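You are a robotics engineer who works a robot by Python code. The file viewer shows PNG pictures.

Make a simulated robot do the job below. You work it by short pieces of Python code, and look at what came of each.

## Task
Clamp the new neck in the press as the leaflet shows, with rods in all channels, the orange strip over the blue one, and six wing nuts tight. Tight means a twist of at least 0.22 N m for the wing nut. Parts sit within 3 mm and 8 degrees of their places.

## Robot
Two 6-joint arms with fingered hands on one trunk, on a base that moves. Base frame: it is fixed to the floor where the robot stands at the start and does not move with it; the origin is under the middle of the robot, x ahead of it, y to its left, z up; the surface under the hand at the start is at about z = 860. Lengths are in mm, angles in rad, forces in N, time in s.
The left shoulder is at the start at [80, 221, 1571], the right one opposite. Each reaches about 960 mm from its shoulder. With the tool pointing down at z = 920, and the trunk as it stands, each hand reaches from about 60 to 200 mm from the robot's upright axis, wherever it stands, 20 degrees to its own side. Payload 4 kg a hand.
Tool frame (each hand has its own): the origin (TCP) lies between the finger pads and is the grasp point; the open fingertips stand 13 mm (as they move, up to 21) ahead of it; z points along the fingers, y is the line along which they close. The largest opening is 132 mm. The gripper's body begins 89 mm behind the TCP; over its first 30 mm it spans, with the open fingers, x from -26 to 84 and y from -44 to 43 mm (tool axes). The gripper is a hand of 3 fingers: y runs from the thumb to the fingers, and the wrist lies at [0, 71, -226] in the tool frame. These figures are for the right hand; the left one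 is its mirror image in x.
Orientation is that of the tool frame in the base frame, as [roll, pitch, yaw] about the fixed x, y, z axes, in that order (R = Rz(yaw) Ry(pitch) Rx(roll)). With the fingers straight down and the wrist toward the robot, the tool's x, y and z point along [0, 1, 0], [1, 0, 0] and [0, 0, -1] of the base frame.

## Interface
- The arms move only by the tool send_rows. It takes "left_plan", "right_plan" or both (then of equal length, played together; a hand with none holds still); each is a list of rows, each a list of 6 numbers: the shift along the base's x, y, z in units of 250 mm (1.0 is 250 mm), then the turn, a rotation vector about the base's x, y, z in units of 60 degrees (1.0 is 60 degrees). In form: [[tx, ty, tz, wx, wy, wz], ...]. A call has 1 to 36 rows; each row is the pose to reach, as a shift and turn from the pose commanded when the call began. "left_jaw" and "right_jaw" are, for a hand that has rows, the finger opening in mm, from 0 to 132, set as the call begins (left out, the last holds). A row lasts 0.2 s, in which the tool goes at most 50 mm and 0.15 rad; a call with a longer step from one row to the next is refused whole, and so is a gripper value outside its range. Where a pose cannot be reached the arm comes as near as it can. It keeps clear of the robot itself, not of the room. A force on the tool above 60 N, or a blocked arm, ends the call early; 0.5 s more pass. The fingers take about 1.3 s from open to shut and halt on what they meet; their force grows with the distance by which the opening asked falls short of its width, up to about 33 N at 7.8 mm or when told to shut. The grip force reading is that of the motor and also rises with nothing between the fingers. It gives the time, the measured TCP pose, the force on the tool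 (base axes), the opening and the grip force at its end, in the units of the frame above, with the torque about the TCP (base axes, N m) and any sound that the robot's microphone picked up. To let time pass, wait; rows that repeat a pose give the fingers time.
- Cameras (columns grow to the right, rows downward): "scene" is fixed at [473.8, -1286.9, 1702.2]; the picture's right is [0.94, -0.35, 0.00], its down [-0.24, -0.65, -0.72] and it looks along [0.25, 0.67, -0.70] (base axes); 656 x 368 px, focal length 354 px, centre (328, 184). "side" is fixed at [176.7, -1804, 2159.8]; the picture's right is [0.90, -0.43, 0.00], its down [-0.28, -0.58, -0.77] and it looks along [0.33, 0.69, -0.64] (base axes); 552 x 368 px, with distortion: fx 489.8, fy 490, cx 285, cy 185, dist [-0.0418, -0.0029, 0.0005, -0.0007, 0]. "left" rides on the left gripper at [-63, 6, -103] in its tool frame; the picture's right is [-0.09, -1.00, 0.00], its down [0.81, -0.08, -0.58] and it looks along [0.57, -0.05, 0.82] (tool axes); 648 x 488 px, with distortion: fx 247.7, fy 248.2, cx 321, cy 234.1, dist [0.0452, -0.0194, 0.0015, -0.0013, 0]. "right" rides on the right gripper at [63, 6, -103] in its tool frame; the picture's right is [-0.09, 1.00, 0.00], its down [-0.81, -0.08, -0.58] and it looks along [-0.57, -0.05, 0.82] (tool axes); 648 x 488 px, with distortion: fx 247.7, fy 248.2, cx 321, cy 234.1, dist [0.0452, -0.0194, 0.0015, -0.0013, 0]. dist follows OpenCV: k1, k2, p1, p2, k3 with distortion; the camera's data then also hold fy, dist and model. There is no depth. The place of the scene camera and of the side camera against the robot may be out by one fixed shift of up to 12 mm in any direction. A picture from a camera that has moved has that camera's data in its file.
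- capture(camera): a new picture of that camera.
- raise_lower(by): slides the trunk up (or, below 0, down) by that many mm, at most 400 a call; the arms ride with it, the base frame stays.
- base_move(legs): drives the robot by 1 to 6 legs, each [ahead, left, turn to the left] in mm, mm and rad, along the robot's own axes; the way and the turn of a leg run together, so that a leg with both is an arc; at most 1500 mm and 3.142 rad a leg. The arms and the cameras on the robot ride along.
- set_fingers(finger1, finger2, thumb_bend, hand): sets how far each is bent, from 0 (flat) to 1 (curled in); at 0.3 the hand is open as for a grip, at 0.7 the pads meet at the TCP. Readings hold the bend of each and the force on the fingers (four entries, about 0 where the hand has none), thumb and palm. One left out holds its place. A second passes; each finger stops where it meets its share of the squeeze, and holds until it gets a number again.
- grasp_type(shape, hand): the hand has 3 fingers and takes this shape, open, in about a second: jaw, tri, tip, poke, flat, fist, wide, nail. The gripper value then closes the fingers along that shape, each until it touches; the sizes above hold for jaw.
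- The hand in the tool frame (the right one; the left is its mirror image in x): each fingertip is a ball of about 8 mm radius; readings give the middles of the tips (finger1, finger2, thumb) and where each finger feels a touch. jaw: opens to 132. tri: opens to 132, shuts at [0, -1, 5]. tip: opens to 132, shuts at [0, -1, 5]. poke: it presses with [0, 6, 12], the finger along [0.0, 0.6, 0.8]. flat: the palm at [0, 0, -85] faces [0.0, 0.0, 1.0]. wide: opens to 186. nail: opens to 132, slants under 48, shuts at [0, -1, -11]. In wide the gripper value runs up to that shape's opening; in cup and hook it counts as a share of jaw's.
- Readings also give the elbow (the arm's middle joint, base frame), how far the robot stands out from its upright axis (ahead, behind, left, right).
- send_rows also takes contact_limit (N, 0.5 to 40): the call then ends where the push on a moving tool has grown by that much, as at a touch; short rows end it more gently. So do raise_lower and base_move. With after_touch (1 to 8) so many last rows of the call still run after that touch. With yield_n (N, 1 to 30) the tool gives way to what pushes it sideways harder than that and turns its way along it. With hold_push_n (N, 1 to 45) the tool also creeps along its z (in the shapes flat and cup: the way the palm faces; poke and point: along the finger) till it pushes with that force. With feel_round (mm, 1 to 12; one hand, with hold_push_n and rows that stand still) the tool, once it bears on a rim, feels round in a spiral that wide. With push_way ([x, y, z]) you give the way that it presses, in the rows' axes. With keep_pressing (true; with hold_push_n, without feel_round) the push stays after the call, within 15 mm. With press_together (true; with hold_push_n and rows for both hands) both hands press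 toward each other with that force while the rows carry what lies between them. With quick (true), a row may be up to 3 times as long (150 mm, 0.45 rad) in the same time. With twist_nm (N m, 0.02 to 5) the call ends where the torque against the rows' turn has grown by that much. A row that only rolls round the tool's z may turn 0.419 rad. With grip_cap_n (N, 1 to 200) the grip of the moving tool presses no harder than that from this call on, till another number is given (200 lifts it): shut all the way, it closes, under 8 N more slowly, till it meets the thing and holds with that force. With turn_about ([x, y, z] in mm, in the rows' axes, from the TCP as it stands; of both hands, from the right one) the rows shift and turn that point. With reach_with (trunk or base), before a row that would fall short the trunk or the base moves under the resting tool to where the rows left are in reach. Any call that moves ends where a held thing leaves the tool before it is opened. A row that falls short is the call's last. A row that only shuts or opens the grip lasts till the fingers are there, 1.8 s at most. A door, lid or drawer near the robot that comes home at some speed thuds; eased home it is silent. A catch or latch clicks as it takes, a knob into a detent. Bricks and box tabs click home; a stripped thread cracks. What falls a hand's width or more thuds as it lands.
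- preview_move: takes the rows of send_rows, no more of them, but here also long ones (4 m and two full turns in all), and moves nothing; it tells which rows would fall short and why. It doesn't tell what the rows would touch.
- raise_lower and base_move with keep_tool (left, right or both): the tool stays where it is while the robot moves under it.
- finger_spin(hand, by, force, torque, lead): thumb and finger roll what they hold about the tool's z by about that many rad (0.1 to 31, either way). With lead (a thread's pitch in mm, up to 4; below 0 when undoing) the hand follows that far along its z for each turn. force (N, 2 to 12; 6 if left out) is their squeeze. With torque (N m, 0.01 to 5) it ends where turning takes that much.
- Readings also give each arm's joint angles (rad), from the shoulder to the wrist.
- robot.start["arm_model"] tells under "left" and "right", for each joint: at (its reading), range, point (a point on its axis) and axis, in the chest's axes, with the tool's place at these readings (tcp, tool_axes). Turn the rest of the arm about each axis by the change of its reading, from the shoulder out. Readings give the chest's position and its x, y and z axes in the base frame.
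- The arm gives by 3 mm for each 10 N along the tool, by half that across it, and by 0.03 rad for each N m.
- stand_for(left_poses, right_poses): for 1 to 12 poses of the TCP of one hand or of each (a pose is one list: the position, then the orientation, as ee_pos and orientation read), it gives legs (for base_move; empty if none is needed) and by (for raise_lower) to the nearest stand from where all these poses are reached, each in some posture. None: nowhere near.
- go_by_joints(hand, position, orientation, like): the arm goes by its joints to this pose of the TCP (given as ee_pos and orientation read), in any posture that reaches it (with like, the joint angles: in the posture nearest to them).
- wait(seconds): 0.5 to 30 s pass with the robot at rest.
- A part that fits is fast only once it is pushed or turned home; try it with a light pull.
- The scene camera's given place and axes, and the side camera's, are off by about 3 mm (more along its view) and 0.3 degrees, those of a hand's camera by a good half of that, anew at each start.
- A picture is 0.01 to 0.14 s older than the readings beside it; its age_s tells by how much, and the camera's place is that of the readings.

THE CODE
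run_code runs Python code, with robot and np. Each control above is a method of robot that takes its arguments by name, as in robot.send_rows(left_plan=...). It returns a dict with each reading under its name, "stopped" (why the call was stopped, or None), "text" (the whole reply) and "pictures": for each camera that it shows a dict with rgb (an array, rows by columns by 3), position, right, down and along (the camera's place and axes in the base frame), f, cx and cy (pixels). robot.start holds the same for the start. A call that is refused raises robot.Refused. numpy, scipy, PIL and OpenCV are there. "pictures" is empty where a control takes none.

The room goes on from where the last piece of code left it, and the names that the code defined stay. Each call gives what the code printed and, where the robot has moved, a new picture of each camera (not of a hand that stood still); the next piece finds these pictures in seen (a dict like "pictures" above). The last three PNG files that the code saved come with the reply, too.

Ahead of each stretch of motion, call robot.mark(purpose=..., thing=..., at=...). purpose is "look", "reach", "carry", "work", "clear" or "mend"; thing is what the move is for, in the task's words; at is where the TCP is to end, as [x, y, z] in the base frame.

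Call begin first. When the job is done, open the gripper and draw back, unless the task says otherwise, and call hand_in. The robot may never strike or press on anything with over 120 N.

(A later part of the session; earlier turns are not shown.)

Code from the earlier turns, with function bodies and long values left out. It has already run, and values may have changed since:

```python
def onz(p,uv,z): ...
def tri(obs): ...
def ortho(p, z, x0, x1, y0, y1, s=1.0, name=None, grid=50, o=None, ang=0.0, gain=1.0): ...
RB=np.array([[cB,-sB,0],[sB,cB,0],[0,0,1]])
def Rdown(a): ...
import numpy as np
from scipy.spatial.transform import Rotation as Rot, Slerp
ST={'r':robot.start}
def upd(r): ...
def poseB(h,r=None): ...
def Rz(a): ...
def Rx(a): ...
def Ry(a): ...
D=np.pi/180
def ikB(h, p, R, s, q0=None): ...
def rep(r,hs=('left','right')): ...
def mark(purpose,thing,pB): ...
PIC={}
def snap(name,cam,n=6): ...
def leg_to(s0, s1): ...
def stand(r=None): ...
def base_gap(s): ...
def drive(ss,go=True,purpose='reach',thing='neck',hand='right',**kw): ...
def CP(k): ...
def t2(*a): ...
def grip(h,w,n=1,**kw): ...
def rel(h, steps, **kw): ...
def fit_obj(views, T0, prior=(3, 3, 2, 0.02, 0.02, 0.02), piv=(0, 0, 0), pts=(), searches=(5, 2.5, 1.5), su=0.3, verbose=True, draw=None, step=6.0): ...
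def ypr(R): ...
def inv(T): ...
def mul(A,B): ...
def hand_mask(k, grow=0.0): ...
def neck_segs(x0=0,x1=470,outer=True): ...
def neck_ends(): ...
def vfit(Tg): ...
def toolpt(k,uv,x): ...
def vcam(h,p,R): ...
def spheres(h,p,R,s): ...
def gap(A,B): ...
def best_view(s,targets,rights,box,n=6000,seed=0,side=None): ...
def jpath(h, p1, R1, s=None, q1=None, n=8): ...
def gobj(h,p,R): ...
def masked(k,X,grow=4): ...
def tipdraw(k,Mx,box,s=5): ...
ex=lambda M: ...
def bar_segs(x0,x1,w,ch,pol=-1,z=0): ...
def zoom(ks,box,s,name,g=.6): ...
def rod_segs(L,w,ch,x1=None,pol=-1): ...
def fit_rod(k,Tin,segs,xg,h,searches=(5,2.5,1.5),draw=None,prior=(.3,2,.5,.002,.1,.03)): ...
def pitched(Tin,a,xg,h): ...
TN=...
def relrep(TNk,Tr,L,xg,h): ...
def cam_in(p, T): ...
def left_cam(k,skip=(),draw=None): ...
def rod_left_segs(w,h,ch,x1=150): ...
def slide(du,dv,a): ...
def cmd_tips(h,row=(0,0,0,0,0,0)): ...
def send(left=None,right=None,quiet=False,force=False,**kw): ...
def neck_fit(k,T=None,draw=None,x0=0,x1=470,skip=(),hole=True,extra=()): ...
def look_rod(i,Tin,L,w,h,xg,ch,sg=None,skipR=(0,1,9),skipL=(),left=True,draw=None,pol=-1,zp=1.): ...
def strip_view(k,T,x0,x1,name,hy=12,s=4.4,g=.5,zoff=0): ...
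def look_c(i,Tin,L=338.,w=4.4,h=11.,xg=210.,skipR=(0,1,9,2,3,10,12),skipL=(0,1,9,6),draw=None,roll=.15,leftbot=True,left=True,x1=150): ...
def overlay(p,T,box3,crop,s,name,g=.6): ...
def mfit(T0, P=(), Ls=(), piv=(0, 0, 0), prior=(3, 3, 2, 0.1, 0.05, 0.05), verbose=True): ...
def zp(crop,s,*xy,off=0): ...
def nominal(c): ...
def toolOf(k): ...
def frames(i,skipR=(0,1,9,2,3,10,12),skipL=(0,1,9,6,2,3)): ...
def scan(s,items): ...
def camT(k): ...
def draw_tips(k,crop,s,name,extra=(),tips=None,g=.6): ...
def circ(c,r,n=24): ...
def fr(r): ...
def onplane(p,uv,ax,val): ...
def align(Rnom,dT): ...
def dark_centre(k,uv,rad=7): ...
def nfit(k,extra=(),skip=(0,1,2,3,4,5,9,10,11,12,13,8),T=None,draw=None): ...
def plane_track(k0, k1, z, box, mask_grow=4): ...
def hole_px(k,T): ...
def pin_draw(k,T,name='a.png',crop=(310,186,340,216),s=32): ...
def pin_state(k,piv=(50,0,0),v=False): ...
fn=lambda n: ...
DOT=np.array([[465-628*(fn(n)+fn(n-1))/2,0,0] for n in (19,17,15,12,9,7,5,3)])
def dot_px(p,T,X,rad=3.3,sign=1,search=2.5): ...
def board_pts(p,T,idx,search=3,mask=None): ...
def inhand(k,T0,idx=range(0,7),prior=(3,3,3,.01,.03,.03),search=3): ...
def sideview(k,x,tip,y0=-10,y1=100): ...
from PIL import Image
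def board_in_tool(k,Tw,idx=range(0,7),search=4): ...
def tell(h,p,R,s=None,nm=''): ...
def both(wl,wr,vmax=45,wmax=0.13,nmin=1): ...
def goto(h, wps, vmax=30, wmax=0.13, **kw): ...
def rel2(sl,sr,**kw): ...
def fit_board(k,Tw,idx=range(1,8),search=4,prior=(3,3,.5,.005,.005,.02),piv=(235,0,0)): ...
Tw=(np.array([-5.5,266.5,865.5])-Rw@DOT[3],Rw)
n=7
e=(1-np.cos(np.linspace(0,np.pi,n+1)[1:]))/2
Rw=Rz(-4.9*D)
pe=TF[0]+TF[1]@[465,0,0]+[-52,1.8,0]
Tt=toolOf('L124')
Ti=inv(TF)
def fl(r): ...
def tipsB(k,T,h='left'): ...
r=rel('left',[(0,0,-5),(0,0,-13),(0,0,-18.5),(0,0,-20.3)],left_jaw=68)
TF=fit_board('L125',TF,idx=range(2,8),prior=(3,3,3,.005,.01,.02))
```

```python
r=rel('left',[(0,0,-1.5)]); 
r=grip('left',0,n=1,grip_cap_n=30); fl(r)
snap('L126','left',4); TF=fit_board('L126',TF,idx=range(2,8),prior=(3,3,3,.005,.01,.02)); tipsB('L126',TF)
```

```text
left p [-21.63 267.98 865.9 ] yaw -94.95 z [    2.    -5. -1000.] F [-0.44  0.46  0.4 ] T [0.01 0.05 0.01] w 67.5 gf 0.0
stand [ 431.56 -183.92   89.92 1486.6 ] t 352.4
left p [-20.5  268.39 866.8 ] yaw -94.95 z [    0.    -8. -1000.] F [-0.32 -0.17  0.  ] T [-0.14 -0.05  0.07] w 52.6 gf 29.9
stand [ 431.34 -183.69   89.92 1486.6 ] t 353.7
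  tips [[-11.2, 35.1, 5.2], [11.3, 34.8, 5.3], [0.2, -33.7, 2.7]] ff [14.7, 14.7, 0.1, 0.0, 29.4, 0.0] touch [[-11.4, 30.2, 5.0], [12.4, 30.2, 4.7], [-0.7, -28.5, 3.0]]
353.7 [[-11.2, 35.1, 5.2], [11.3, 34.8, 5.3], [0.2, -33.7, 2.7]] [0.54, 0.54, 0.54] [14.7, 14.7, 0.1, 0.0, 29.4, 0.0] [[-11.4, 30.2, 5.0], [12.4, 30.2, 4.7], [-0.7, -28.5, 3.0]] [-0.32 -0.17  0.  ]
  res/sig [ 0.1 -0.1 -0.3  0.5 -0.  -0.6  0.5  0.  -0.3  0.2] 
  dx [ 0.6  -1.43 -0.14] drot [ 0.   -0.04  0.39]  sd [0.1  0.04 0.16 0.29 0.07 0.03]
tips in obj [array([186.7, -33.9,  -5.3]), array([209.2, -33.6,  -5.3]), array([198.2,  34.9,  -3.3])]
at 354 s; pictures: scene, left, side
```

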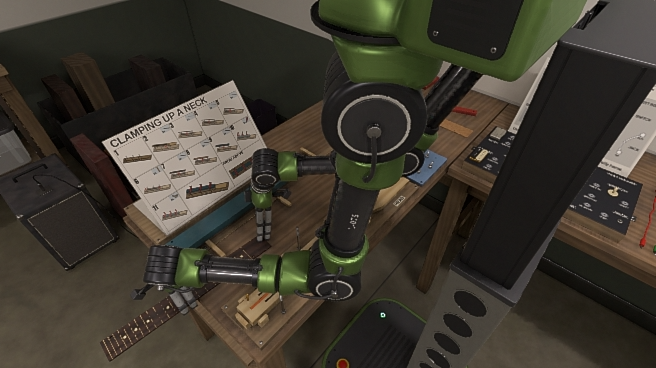

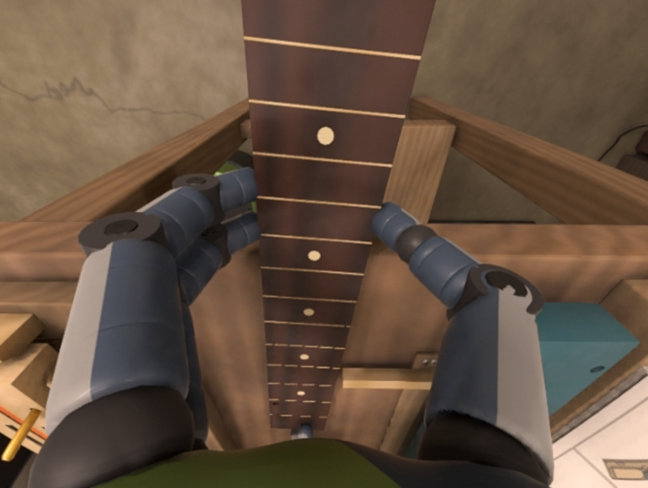

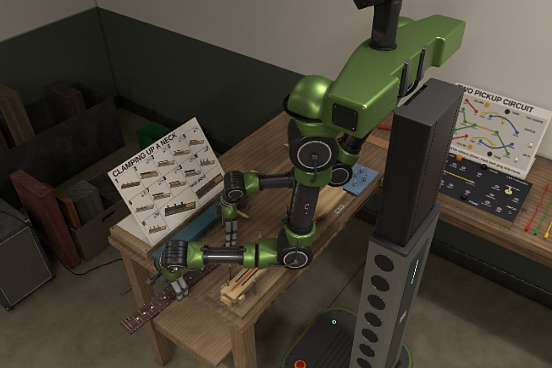

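```python
p0,R0=poseB('right'); RV=Rdown(288*D)
mark('clear','fretboard',[430,190,1030])
r=goto('right',[(p0+[3,0,8],R0),(p0+[40,0,50],R0),(np.array([430,190,1030.]),RV)],vmax=40)
r=upd(robot.grasp_type(shape='nail',hand='right')); fr(r)
mark('carry','fretboard',[10,255,905])
r=rel('left',[(0,0,3),(0,-1,9),(3,-3,18),(10,-7,28,0,0,1*D),(20,-11,36,0,0,2.2*D),(26,-13,39,0,0,3*D)]); fl(r)
snap('L127','left',4); snap('R127','right',4)
TH=mul(inv(toolOf('L126')),TF); print(TH[0]+TH[1]@[198,0,0],ypr(TH[1]))
```

```text
STOPPED: stopped in row 3 (right hand): the held thing left the tool; the commanded pose is now the measured one
right p [259.   266.18 889.1 ] yaw -115.24 z [-312. -221. -924.] F [ 0.32  0.39 -1.2 ] T [-0.02 -0.01  0.04] w 8.0 gf 0.0
stand [ 431.21 -183.51   89.92 1486.6 ] t 354.6
right p [ 429.33  189.86 1029.9 ] yaw -71.98 z [   -3.    -3. -1000.] F [-0.68 -0.21  0.1 ] T [-0.   -0.02  0.02] w 8.0 gf 0.2
stand [ 432.17 -184.25   89.92 1485.8 ] t 357.9
358.8 [[11.9, 71.0, 7.5], [-12.9, 69.3, 8.6], [0.5, -68.1, 7.6]] [0.31, 0.33, 0.3] [0.0, 0.0, 0.0, 0.0, 0.0, 0.0] None [ 0.84 -0.34 -0.9 ]
left p [  4.69 255.28 904.4 ] yaw -91.80 z [   -1.    -5. -1000.] F [ 0.04 -0.36 -1.9 ] T [-0.02  0.07  0.02] w 52.7 gf 29.9
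stand [ 432.39 -184.48   89.92 1485.8 ] t 360.5
360.5 [[-11.2, 35.1, 5.2], [11.3, 34.8, 5.3], [0.2, -33.7, 2.7]] [0.54, 0.54, 0.54] [15.4, 15.4, 0.0, 0.0, 30.8, 0.0] [[-12.4, 30.7, 4.9], [11.8, 29.6, 5.3], [0.5, -27.7, 3.6]] [ 0.04 -0.36 -1.9 ]
[ 0.05  1.26 -0.31] [  -0.06   -0.13 -179.58]
at 361 s; pictures: scene, right, left, side
```

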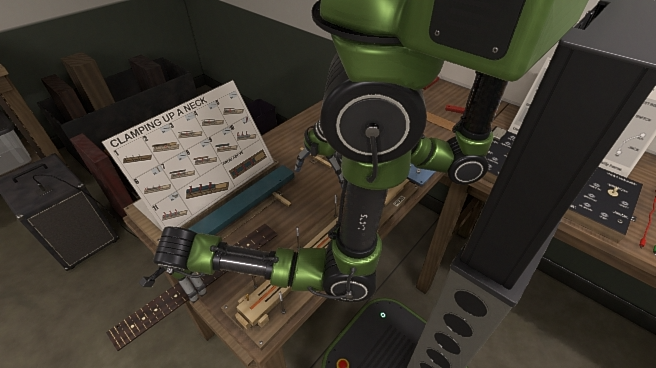

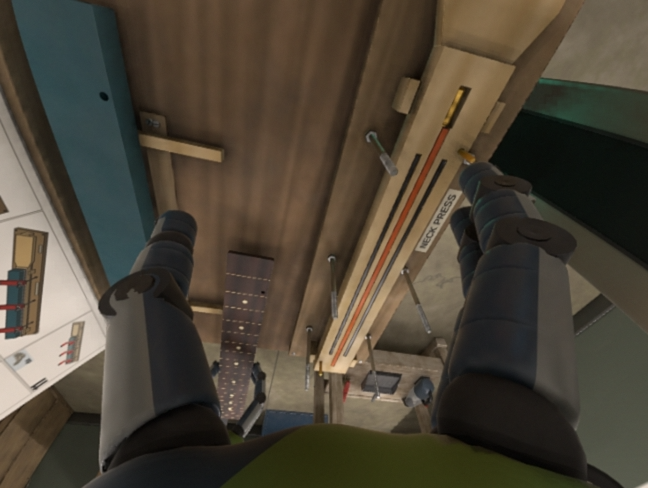

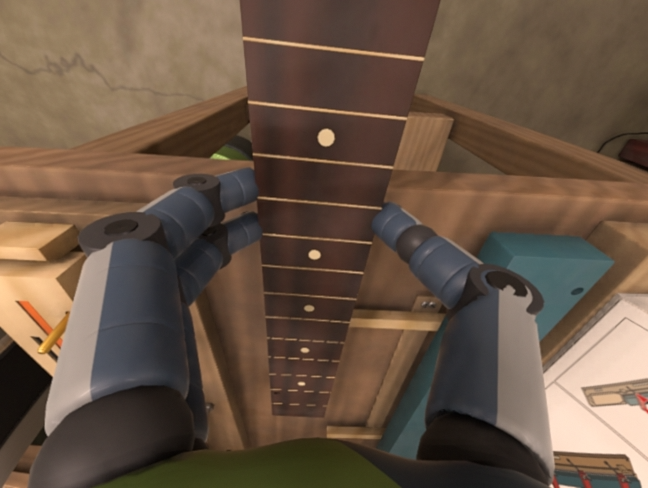

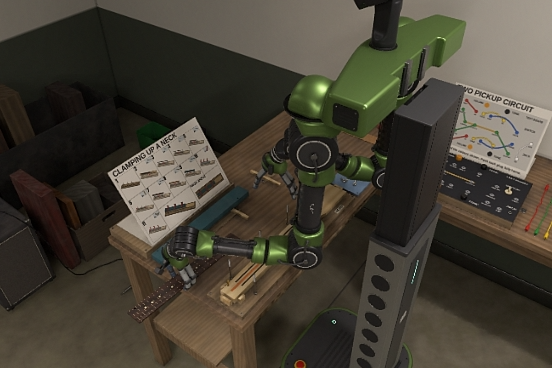

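```python
T0=(TH[0],TH[1]); piv=np.array([198,0,0.])
Rn=TH[1]@Ry(2.8*D); T0=(TH[0]+TH[1]@piv-Rn@piv,Rn)
p=camT('L127'); P=board_pts(p,T0,range(3,8),4); TH=mfit(T0,P,piv=piv,prior=(3,3,3,.01,.05,.03)); print(TH[0]+TH[1]@piv,ypr(TH[1]))
```

```text
# fit_obj (views, T0, prior=(3, 3, 2, 0.02, 0.02, 0.02), piv=(0, 0, 0), pts=(), searches=(5, 2.5, 1.5), su=0.3, verbose=True, draw=None, step=6.0)
# blob (p, c, rad, sign, search=7)
  res/sig [ 0.  -0.   0.2  0.1 -0.5 -0.3  0.4  0.4 -0.1 -0.1] 
  dx [ 0.21  0.19 -0.04] drot [ 0.   -0.38 -0.07]  sd [0.11 0.04 0.21 0.57 0.08 0.03]
[ 0.26  1.07 -0.26] [  -0.     -2.55 -179.58]
at 361 s; pictures: none, as the robot has not moved
```

```python
def tool_for(Tobj,Th): return mul(Tobj,inv(Th))
def boardN(dx,dy,z,yaw=0,pitch=0,roll=0,piv=(405,-22.5,0)):
    # board pose in the bench frame; z = height of its top over the neck's top at piv
    R=Rz(yaw*D)@Ry(pitch*D)@Rx(roll*D); piv=np.array(piv,float)
    return mul(TN,(piv+[dx,dy,z]-R@piv,R))
for sb in [(480,-200,90,1486),(495,-210,90,1486),(495,-230,90,1486),(510,-230,90,1486)]:
    sb=np.array(sb,float); print(sb,np.round(base_gap(sb)))
    for z in (90,32,6):
        G=tool_for(boardN(0,0,z,pitch=1),TH); tell('left',G[0],G[1],sb)
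    G=tool_for(boardN(0,0,32,pitch=1),TH)
    for az,p in [(280,(387,62,975)),(290,(389,51,975)),(300,(393,41,975))]:
        B=spheres('right',np.array(p,float),Rdown(az*D),sb)
        print('    ',az,round(gap(spheres('left',G[0],G[1],sb),B)),round(B[2],2),round(B[3]),np.round(B[4],2))
    print('    cork',end=''); scan(sb,[('',(1143,255,866),(180,))])
```

```text
[ 480. -200.   90. 1486.] [ 123.  115.  145. 1400.  290.  255.]
 left [ 245.   91. 1004.] m-0.02 s426 q [ 0.13 -0.64  0.    2.51  0.11 -1.2   3.02] elbow [ 283. -312. 1162.]
 left [245.  91. 946.] m0.00 s374 q [ 0.13 -0.66  0.    2.35  0.12 -1.02  3.  ] elbow [ 283. -319. 1166.]
 left [245.  91. 920.] m0.02 s350 q [ 0.13 -0.66  0.    2.28  0.12 -0.94  2.99] elbow [ 283. -318. 1166.]
     280 50 0.46 291 [-1.21 -0.13  0.    2.08 -0.58 -1.55 -2.21]
     290 56 0.45 303 [-1.22 -0.18  0.    2.12 -0.51 -1.46 -2.34]
     300 61 0.41 314 [-1.21 -0.22  0.    2.16 -0.42 -1.38 -2.49]
    cork    ['180: m0.84 s59 j7 -2.16']
[ 495. -210.   90. 1486.] [ 140.  125.  130. 1413.  300.  240.]
 left [ 245.   91. 1004.] m0.07 s419 q [ 0.21 -0.6   0.    2.49  0.16 -1.23  2.94] elbow [ 311. -306. 1154.]
 left [245.  91. 946.] m0.10 s369 q [ 0.22 -0.62  0.    2.34  0.18 -1.05  2.9 ] elbow [ 313. -314. 1159.]
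 left [245.  91. 920.] m0.12 s345 q [ 0.22 -0.62  0.    2.26  0.19 -0.98  2.89] elbow [ 313. -314. 1159.]
     280 44 0.47 278 [-1.2  -0.09  0.    2.03 -0.57 -1.54 -2.22]
     290 56 0.49 290 [-1.2  -0.13  0.    2.07 -0.5  -1.46 -2.35]
     300 61 0.45 301 [-1.2  -0.17  0.    2.11 -0.42 -1.38 -2.5 ]
    cork    ['180: m0.87 s62 j7 -2.13']
[ 495. -230.   90. 1486.] [ 145.  145.  130. 1432.  320.  240.]
 left [ 245.   91. 1004.] m0.04 s409 q [ 0.19 -0.53  0.    2.46  0.15 -1.26  2.97] elbow [ 303. -305. 1143.]
 left [245.  91. 946.] m0.07 s360 q [ 0.19 -0.56  0.    2.31  0.16 -1.08  2.94] elbow [ 305. -315. 1148.]
 left [245.  91. 920.] m0.08 s337 q [ 0.19 -0.57  0.    2.23  0.17 -1.    2.92] elbow [ 305. -316. 1149.]
     280 46 0.49 272 [-1.14 -0.07  0.    2.01 -0.55 -1.51 -2.26]
     290 56 0.51 284 [-1.15 -0.11  0.    2.05 -0.48 -1.44 -2.4 ]
     300 61 0.45 295 [-1.14 -0.15  0.    2.09 -0.38 -1.36 -2.56]
    cork    ['180: m0.92 s50 j7 -2.09']
[ 510. -230.   90. 1486.] [ 159.  145.  115. 1435.  320.  225.]
 left [ 245.   91. 1004.] m0.11 s407 q [ 0.27 -0.52  0.    2.46  0.2  -1.28  2.89] elbow [ 329. -298. 1142.]
 left [245.  91. 946.] m0.16 s358 q [ 0.27 -0.55  0.    2.3   0.21 -1.1   2.85] elbow [ 332. -308. 1146.]
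 left [245.  91. 920.] m0.17 s335 q [ 0.27 -0.56  0.    2.23  0.22 -1.02  2.83] elbow [ 332. -309. 1147.]
     280 41 0.49 261 [-1.16 -0.03  0.    1.97 -0.56 -1.52 -2.25]
     290 52 0.55 273 [-1.17 -0.07  0.    2.02 -0.49 -1.44 -2.39]
     300 59 0.46 285 [-1.16 -0.11  0.    2.06 -0.39 -1.37 -2.54]
    cork    ['180: m0.92 s58 j7 -2.08']
at 361 s; pictures: none, as the robot has not moved
```

```python
G=tool_for(boardN(0,0,92,pitch=0.3),TH); RLp=G[1]
p0,R0=poseB('left')
mark('carry','fretboard',G[0])
r=goto('left',[(p0+[8,-6,50],R0),(np.array([30,235,1006.]),RLp)],vmax=35)
r=drive([[515,-225,90]],True,'carry','fretboard',hand='left')
RV=Rdown(292*D); camR=np.array([63,6,-103.])
pin2=TN[0]+TN[1]@[403,-23.3,20]
pV=pin2+[0,0,0]-RV@camR; pV[2]=1032
mark('look','pins',pV)
r=goto('right',[(pV,RV)],vmax=35)
snap('R128','right',6); snap('L128','left',3)
```

```text
left p [  29.63  234.26 1007.  ] yaw -90.11 z [  41.  -12. -999.] F [ 0.32  0.17 -0.1 ] T [0.02 0.04 0.  ] w 52.7 gf 31.1
stand [ 432.39 -184.48   89.92 1485.8 ] t 362.0
legs [[-40.463, -82.638, 0.001]] gaps leg/shelf/leg2/amp/col/col2 [  79.  102.  110. 1378.  276.  220.] leaflet gap [161. 214.]
left p [ 111.05  195.88 1006.5 ] yaw -90.05 z [  45.  -12. -999.] F [ 0.07 -0.72 -1.8 ] T [-0.03  0.04  0.02] w 52.7 gf 29.7
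right p [ 509.91  150.12 1030.4 ] yaw -71.98 z [   -1.    -2. -1000.] F [-0.17  0.32  0.2 ] T [-0.01 -0.    0.02] w 132.0 gf 0.0
stand [ 514.14 -222.24   89.93 1485.8 ] t 364.0
right p [ 393.09   49.37 1032.5 ] yaw -68.25 z [    1.    -5. -1000.] F [ 0.02 -1.03 -1.4 ] T [ 0.   -0.04  0.  ] w 132.0 gf 0.0
stand [ 514.18 -224.07   89.93 1485.2 ] t 365.9
at 366 s; pictures: scene, right, left, side
```

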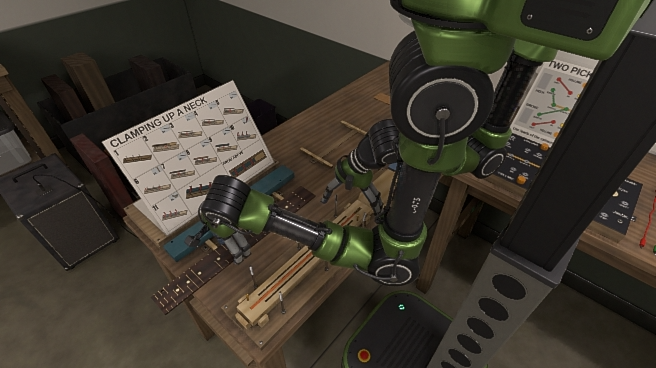

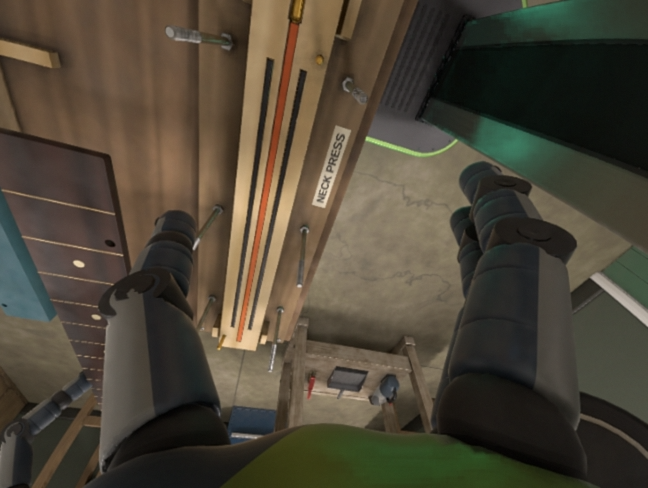

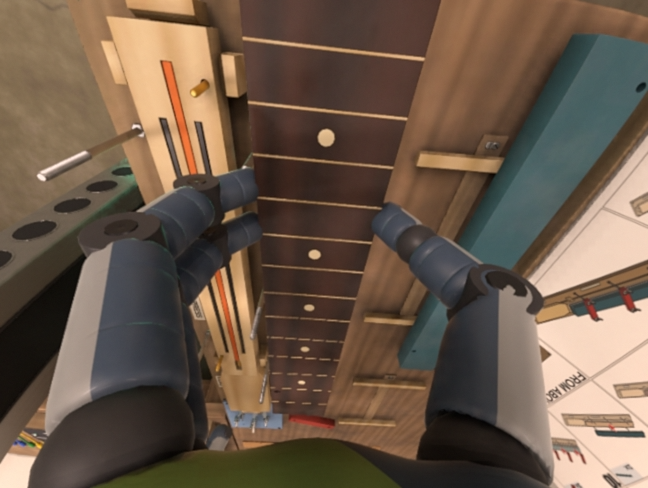

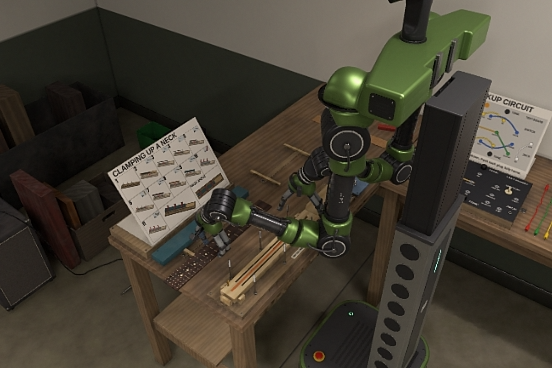

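```python
print(len(neck_segs(0,470)),len(neck_ends())); 
for i,g in enumerate(neck_segs(0,470)+neck_ends()): print(i,g)
NK=neck_fit('R128',draw='d.png',x1=440); print(NK[0],ypr(NK[1]))
def zc(k,crop,s,g=.7):
    a=PIC[k]['rgb'][crop[1]:crop[3],crop[0]:crop[2]]
    return np.array(Image.fromarray((255*(a/255.)**g).astype(np.uint8)).resize((int(a.shape[1]*s),int(a.shape[0]*s)),Image.BICUBIC))
Image.fromarray(np.concatenate([zc('R128',(299,40,339,80),12),zc('R128',(200,322,240,362),12),zc('L128',(180,68,220,108),12)],1)).save('z.png')
```

```text
8 6
0 ([22, 3.4, 0], [418, 3.4, 0], [0, 1, 0], 1)
1 ([22, -3.4, 0], [418, -3.4, 0], [0, -1, 0], 1)
2 ([57, 15.1, 0], [393, 15.1, 0], [0, 1, 0], 1)
3 ([57, 10.1, 0], [393, 10.1, 0], [0, -1, 0], 1)
4 ([57, -10.1, 0], [393, -10.1, 0], [0, 1, 0], 1)
5 ([57, -15.1, 0], [393, -15.1, 0], [0, -1, 0], 1)
6 ([3, 29, 0], [465, 29, 0], [0, 1, 0], -1)
7 ([3, -29, 0], [465, -29, 0], [0, -1, 0], -1)
8 ([0, -27, 0], [0, 27, 0], [-1, 0, 0], 0)
9 ([20, -2.5, 0], [20, 2.5, 0], [-1, 0, 0], 1)
10 ([55.3, 11, 0], [55.3, 14, 0], [-1, 0, 0], 1)
11 ([55.3, -14, 0], [55.3, -11, 0], [-1, 0, 0], 1)
12 ([395, 11, 0], [395, 14, 0], [1, 0, 0], 1)
13 ([395, -14, 0], [395, -11, 0], [1, 0, 0], 1)
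  seg res px 0:-0.33(53) 1:-0.49(53) 2:-0.00(44) 3:-0.22(44) 4:-0.29(43) 5:0.01(43) 6:-0.03(56) 7:-0.05(58) 8:0.07(5) 9:-0.36(1) 10:-0.13(1) 11:-0.07(1) 12:0.05(1) 13:-0.12(1) | mad 0.16
[ 48.    89.51 911.54] [0.06 0.09 0.01]
at 366 s; pictures: d.png, z.png
```

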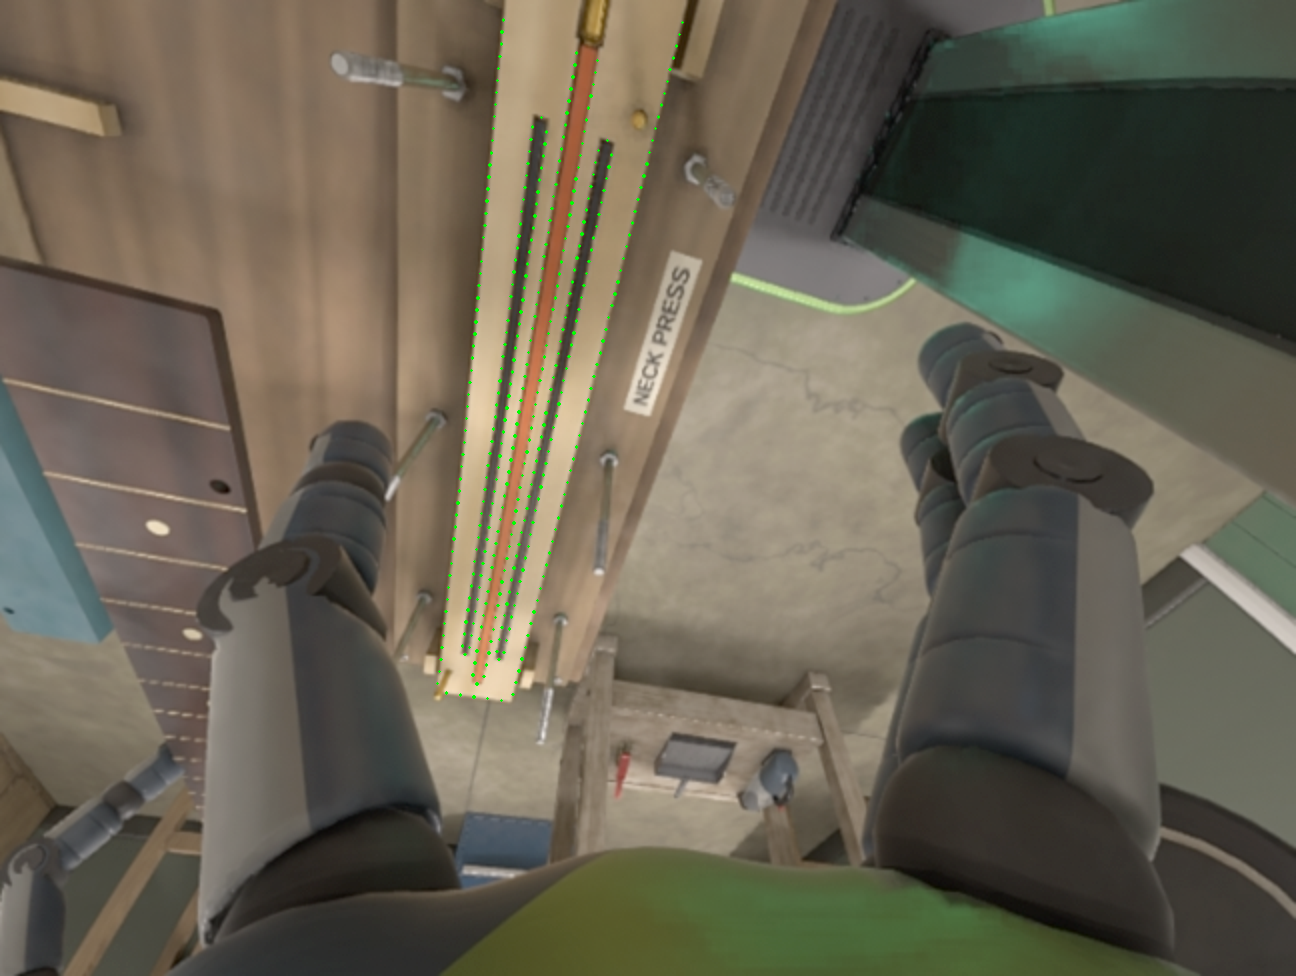

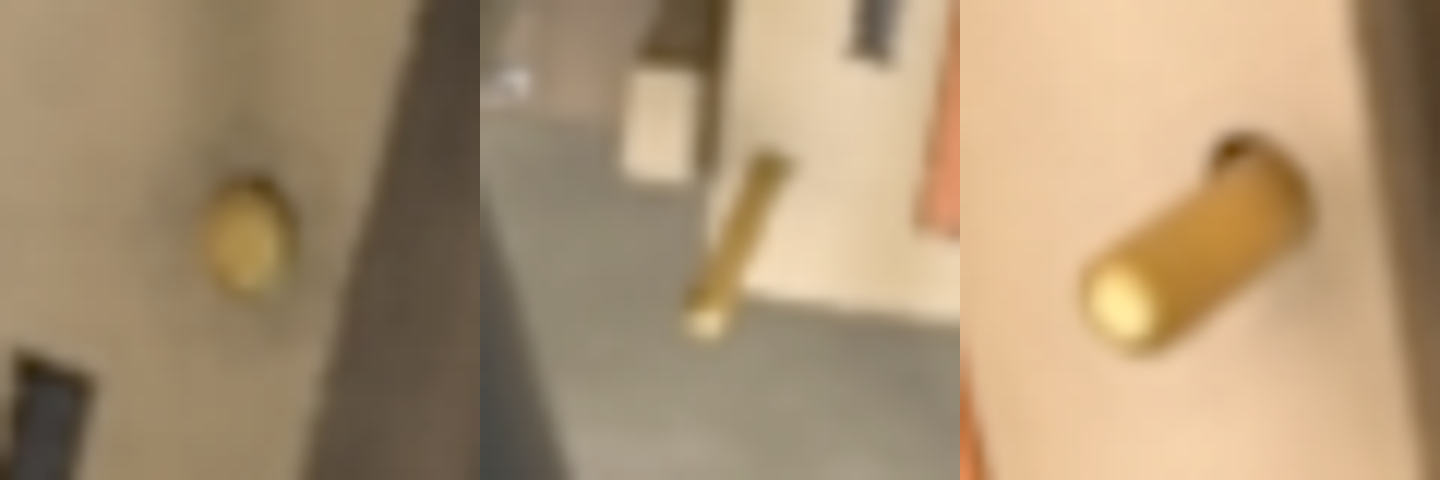

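```python
PR=cam_in(CP('R128'),NK)
PIN2=onz(PR,np.array([319.1,59.9]),20.); print(PIN2, onz(PR,np.array([218.4,348.2]),20.), PR['position'])
pl_,Tl=left_cam('L128',skip=(2,3,6,0,1)); print(Tl[0],ypr(Tl[1]))
print(tri([(PR,np.array([218.4,348.2])),(pl_,np.array([192.9,92.7]))]) if 1 else 0)
TN=(np.array([47.6,89.7,911.0]),NK[1]@np.eye(3)); TN=(TN[0],Rz(0.06*D))
G1=tool_for(boardN(-0.5,0,92,pitch=0.3),TH); G2=tool_for(boardN(-0.5,0,38,pitch=0.8),TH)
mark('carry','fretboard',G2[0])
r=goto('left',[(G1[0]+[-14,8,2],G1[1]),(G1[0]+[0,0,-8],G1[1]),G2],vmax=26); fl(r)
snap('R129','right',6); snap('L129','left',4)
Image.fromarray(zc('R129',(150,0,420,400),3)).save('z.png')
```

```text
[404.36 -22.43  20.  ] [28.72 23.68 20.  ] [405.96 -22.47 226.92]
  seg res px 0:-0.26(12) 1:-0.48(12) 2:-0.05(39) 3:-0.02(23) 7:0.11(2) | mad 0.18
[ 47.13  90.68 910.48] [ 0.07 -0.07  0.  ]
(array([32.02, 23.07, 21.92]), [0.22, 0.22])
left p [ 205.02  116.46 1007.  ] yaw -89.99 z [  43.  -11. -999.] F [-0.28 -0.31 -0.5 ] T [0.02 0.04 0.01] w 52.7 gf 30.6
stand [ 514.95 -225.39   89.93 1486.6 ] t 367.6
367.6 [[-11.2, 35.1, 5.2], [11.3, 34.8, 5.3], [0.2, -33.7, 2.7]] [0.54, 0.54, 0.54] [15.4, 15.3, 0.0, 0.0, 30.6, 0.0] [[-11.8, 30.7, 5.3], [12.1, 30.0, 5.1], [0.0, -28.2, 2.9]] [-0.28 -0.31 -0.5 ]
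at 368 s; pictures: scene, left, side, z.png
```

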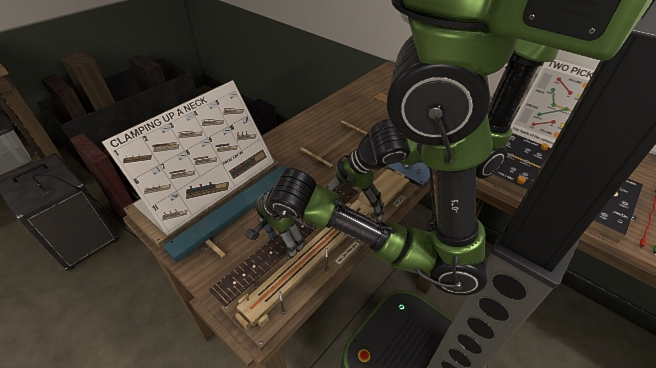

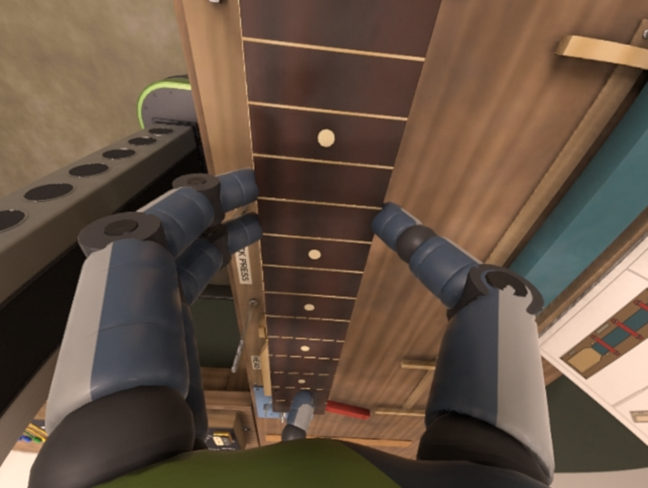

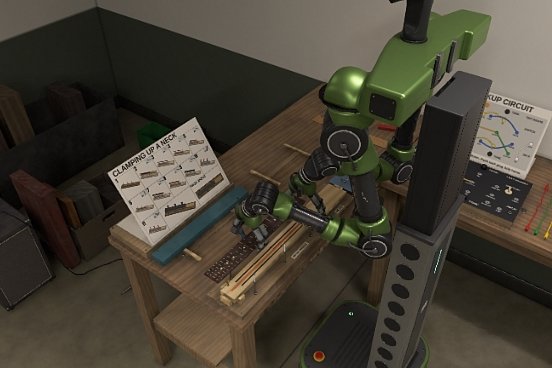

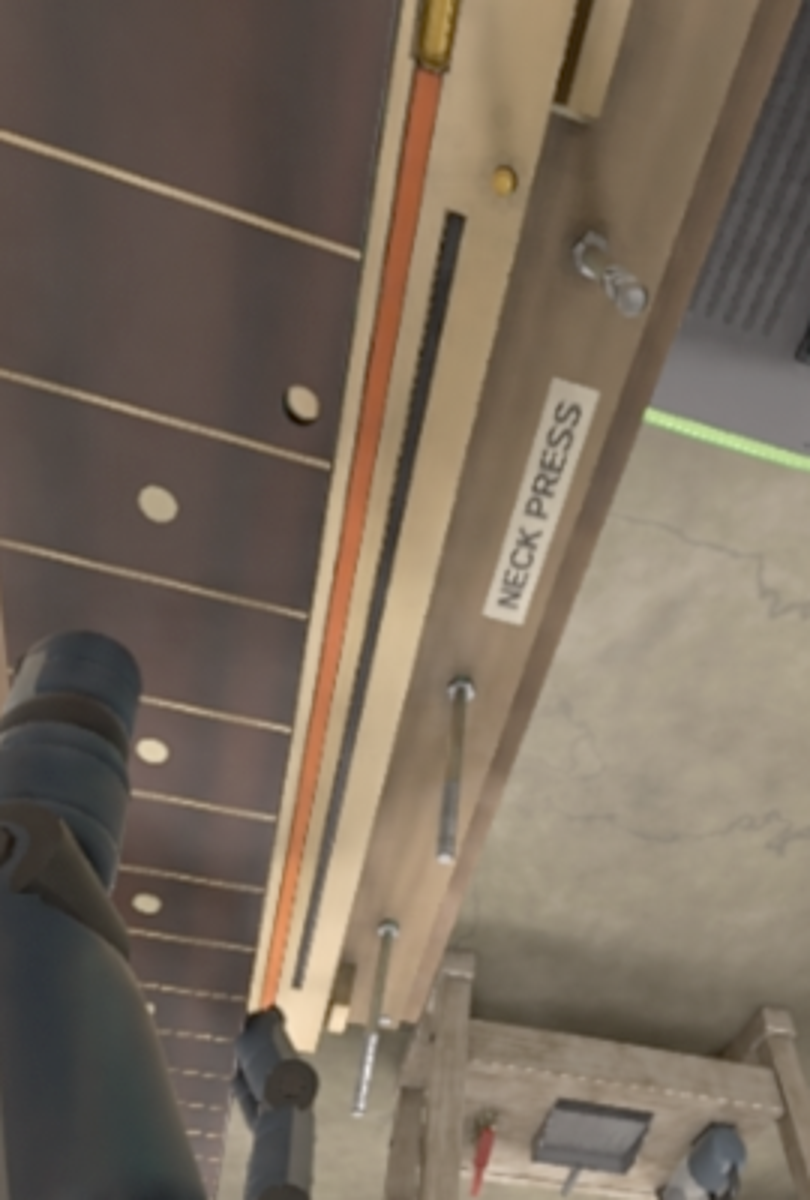

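```python
print(ST['r']['text'][:900])
def rows_for(h,poses):
    p0,R0=poseB(h); o=[]
    for p,R in poses:
        o.append([float(x) for x in np.r_[RB@(p-p0)/250,RB@Rot.from_matrix(R@R0.T).as_rotvec()/(np.pi/3)]])
    return o
pv=robot.preview_move(left_plan=rows_for('left',[(G1[0]+[-20,12,0],G1[1]),G1,(G1[0]-[0,0,25],G1[1]),G2])); print(pv['text'])
```

```text
clock: 367.6
left_ee_pos: [554.0, -762.7, 1007.0]
left_orientation: [3.131, -0.043, 0.491]
left_force: [-0.1, -0.4, -0.5]
left_torque: [0.0, 0.05, 0.01]
left_width: 52.7
left_finger_force: 30.6
left_shape: jaw
left_bend: [0.54, 0.54, 0.54]
left_finger forces: [15.4, 15.3, 0.0, 0.0, 30.6, 0.0]
left_fingertips: [[-11.2, 35.1, 5.2], [11.3, 34.8, 5.3], [0.2, -33.7, 2.7]]
left_touch: [[-11.8, 30.7, 5.3], [12.1, 30.0, 5.1], [0.0, -28.2, 2.9]]
left_joint angles: [0.476, -0.412, 0.0, 2.403, 0.332, -1.382, 2.721]
left_elbow: [847.0, -1012.0, 1129.1]
left hand out of reach, approached as far as the arm can: row 6 (row 6: the arm would meet the robot's body; short by 13.0 mm and 0.0 rad)
right_ee_pos: [750.4, -734.6, 1033.1]
right_orientation: [3.137, 0.001, 0.87]
right_force: [-0.2, -0.5, 0.0]
right_torque: [-0.01, -0.03, 0.01]
right_width: 132.0
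right_finger_force: 0.2
right_shape: nail
right_ben
left hand would fall short: row 1, 2, 3, 4 (row 1: the arm would meet the robot's body; short by 24.0 mm and 0.0 rad; no clear posture reaches the last pose from here; it does with the base 71.0 mm ahead and 71.0 to the left; it does with the tool turned by [-0.07, -0.244, 0.0] rad about the base axes; with reach_with the robot looks for a place from which the rows are in reach)
left fingertips at the last pose, as now bent (base frame): [[606.0, -803.0, 946.0], [628.0, -792.0, 947.0], [584.0, -736.0, 948.0]]
at 368 s; pictures: scene, side
```

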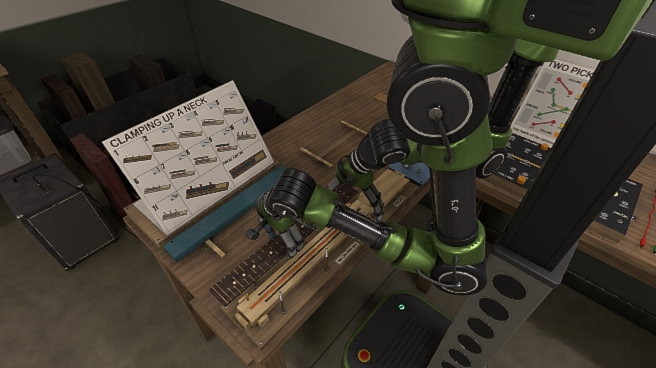

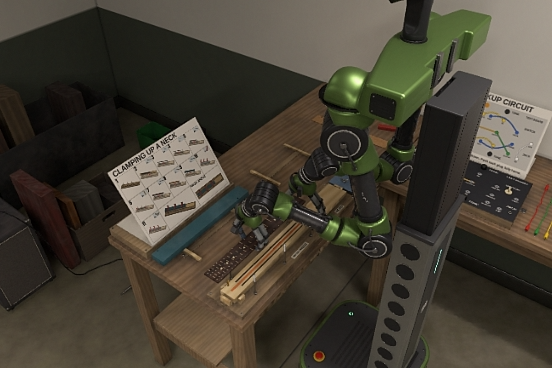

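```python
s=stand(); print(s)
def elb(h,p,R,s):
    q,m,sl,P=ikB(h,np.array(p,float),R,np.array(s,float)); return P[2]-[s[0],s[1],0],m,sl,q
print('limit pose',elb('left',*poseB('left'),s))
for sb in [(515,-275),(515,-300),(535,-290),(555,-275),(495,-290),(495,-320),(480,-330)]:
    sb=np.array(list(sb)+[90,1486],float); print(sb)
    for G in (G1,G2):
        e,m,sl,q=elb('left',G[0],G[1],sb); B=spheres('right',pV,RV,sb)
        print('   ',np.round(e),round(m,2),np.round(q,2),'gap',round(gap(spheres('left',G[0],G[1],sb),B)),round(B[2],2),round(B[3]))
print('now gap',gap(spheres('left',*poseB('left'),s),spheres('right',*poseB('right'),s)))
```

```text
[ 514.95 -225.39   89.93 1486.6 ]
limit pose (array([-172.52,  -18.82, 1126.47]), np.float64(0.17578821841322423), np.float64(385.7890531100524), array([ 0.46, -0.4 ,  0.  ,  2.39,  0.32, -1.38,  2.73]))
[ 515. -275.   90. 1486.]
    [-196.  -20. 1124.] 0.08 [ 0.25 -0.38  0.    2.37  0.19 -1.33  2.92] gap 56 0.43 289
    [-194.  -33. 1128.] 0.11 [ 0.24 -0.42  0.    2.24  0.19 -1.16  2.89] gap 57 0.43 289
[ 515. -300.   90. 1486.]
    [-205.    5. 1117.] 0.05 [ 0.23 -0.31  0.    2.31  0.18 -1.34  2.95] gap 58 0.38 278
    [-202.   -9. 1121.] 0.08 [ 0.22 -0.35  0.    2.19  0.17 -1.18  2.92] gap 57 0.38 278
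[ 535. -290.   90. 1486.]
    [-197.    3. 1118.] 0.13 [ 0.32 -0.32  0.    2.32  0.23 -1.36  2.87] gap 52 0.43 268
    [-193.  -11. 1122.] 0.17 [ 0.31 -0.36  0.    2.2   0.23 -1.19  2.83] gap 52 0.43 268
[ 555. -275.   90. 1486.]
    [-186.   -1. 1120.] 0.22 [ 0.42 -0.34  0.    2.34  0.29 -1.38  2.78] gap 46 0.47 259
    [-181.  -15. 1124.] 0.27 [ 0.41 -0.38  0.    2.21  0.29 -1.21  2.73] gap 46 0.47 259
[ 495. -290.   90. 1486.]
    [-208.  -10. 1121.] -0.01 [ 0.15 -0.35  0.    2.34  0.13 -1.32  3.01] gap 59 0.37 297
    [-207.  -24. 1124.] 0.0 [ 0.15 -0.39  0.    2.22  0.13 -1.16  3.  ] gap 57 0.37 297
[ 495. -320.   90. 1486.]
    [-214.   21. 1114.] -0.03 [ 0.14 -0.26  0.    2.28  0.12 -1.34  3.03] gap 59 0.32 282
    [-213.    6. 1117.] -0.02 [ 0.13 -0.3   0.    2.15  0.11 -1.18  3.02] gap 57 0.32 282
[ 480. -330.   90. 1486.]
    [-218.   29. 1113.] -0.09 [ 0.08 -0.24  0.    2.26  0.08 -1.34  3.09] gap 59 0.28 287
    [-218.   14. 1115.] -0.08 [ 0.07 -0.28  0.    2.13  0.07 -1.18  3.08] gap 57 0.28 287
now gap 68.35211361152787
at 368 s; pictures: none, as the robot has not moved
```

```python
s0=stand(); lg=leg_to(s0,[535,-290,90]); print(lg)
mark('carry','fretboard',G2[0])
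r=upd(robot.base_move(legs=[[float(x) for x in lg]],keep_tool='both')); rep(r)
pv=robot.preview_move(left_plan=rows_for('left',[(G1[0]+[-20,12,0],G1[1]),G1,(G1[0]-[0,0,25],G1[1]),G2,(G2[0]-[0,0,32],G2[1])])); print(pv['text'])
snap('R130','right',6)
```

```text
[-64.59781994773986, -20.08664455955283, 0.001250795238293787]
left p [ 204.51  119.11 1004.9 ] yaw -90.06 z [  43.  -13. -999.] F [ 0.14  0.04 -0.9 ] T [0.01 0.05 0.01] w 52.4 gf 29.9
right p [ 390.68   51.22 1032.1 ] yaw -68.08 z [    0.    -6. -1000.] F [-0.38  0.77  0.6 ] T [-0.02  0.01 -0.01] w 132.0 gf 0.1
stand [ 533.66 -287.18   90.01 1485.7 ] t 369.7
every row is in reach
left fingertips at the last pose, as now bent (base frame): [[608.0, -803.0, 915.0], [630.0, -793.0, 916.0], [586.0, -738.0, 917.0]]
at 370 s; pictures: scene, side
```

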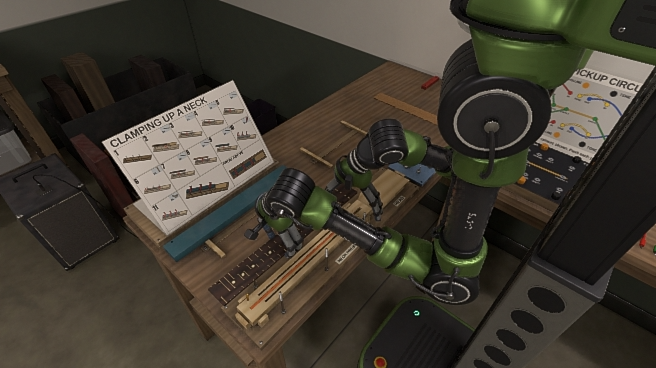

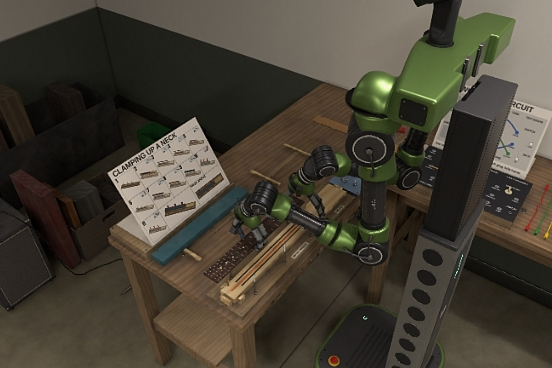

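```python
mark('carry','fretboard',G2[0])
r=goto('left',[(G1[0]+[-10,6,1],G1[1]),(G1[0]+[0,0,-8],G1[1]),G2],vmax=22); fl(r)
print([l for l in r['text'].split('\n') if 'reach' in l])
snap('R131','right',6); snap('L131','left',4)
Image.fromarray(zc('R131',(150,0,420,400),3)).save('z.png')
```

```text
left p [245.24  89.88 951.4 ] yaw -89.87 z [  39.   -6. -999.] F [-0.44  0.24 -1.1 ] T [ 0.01  0.05 -0.01] w 52.4 gf 30.3
stand [ 535.62 -289.24   90.01 1485.8 ] t 371.4
371.4 [[-12.4, 34.6, 5.2], [12.2, 33.6, 4.3], [0.2, -33.7, 2.7]] [0.54, 0.54, 0.54] [15.0, 14.2, 0.0, 0.0, 29.1, 0.0] [[-12.3, 28.7, 5.3], [12.5, 29.5, 4.7], [0.6, -28.0, 3.1]] [-0.44  0.24 -1.1 ]
[]
at 371 s; pictures: scene, left, side, z.png
```

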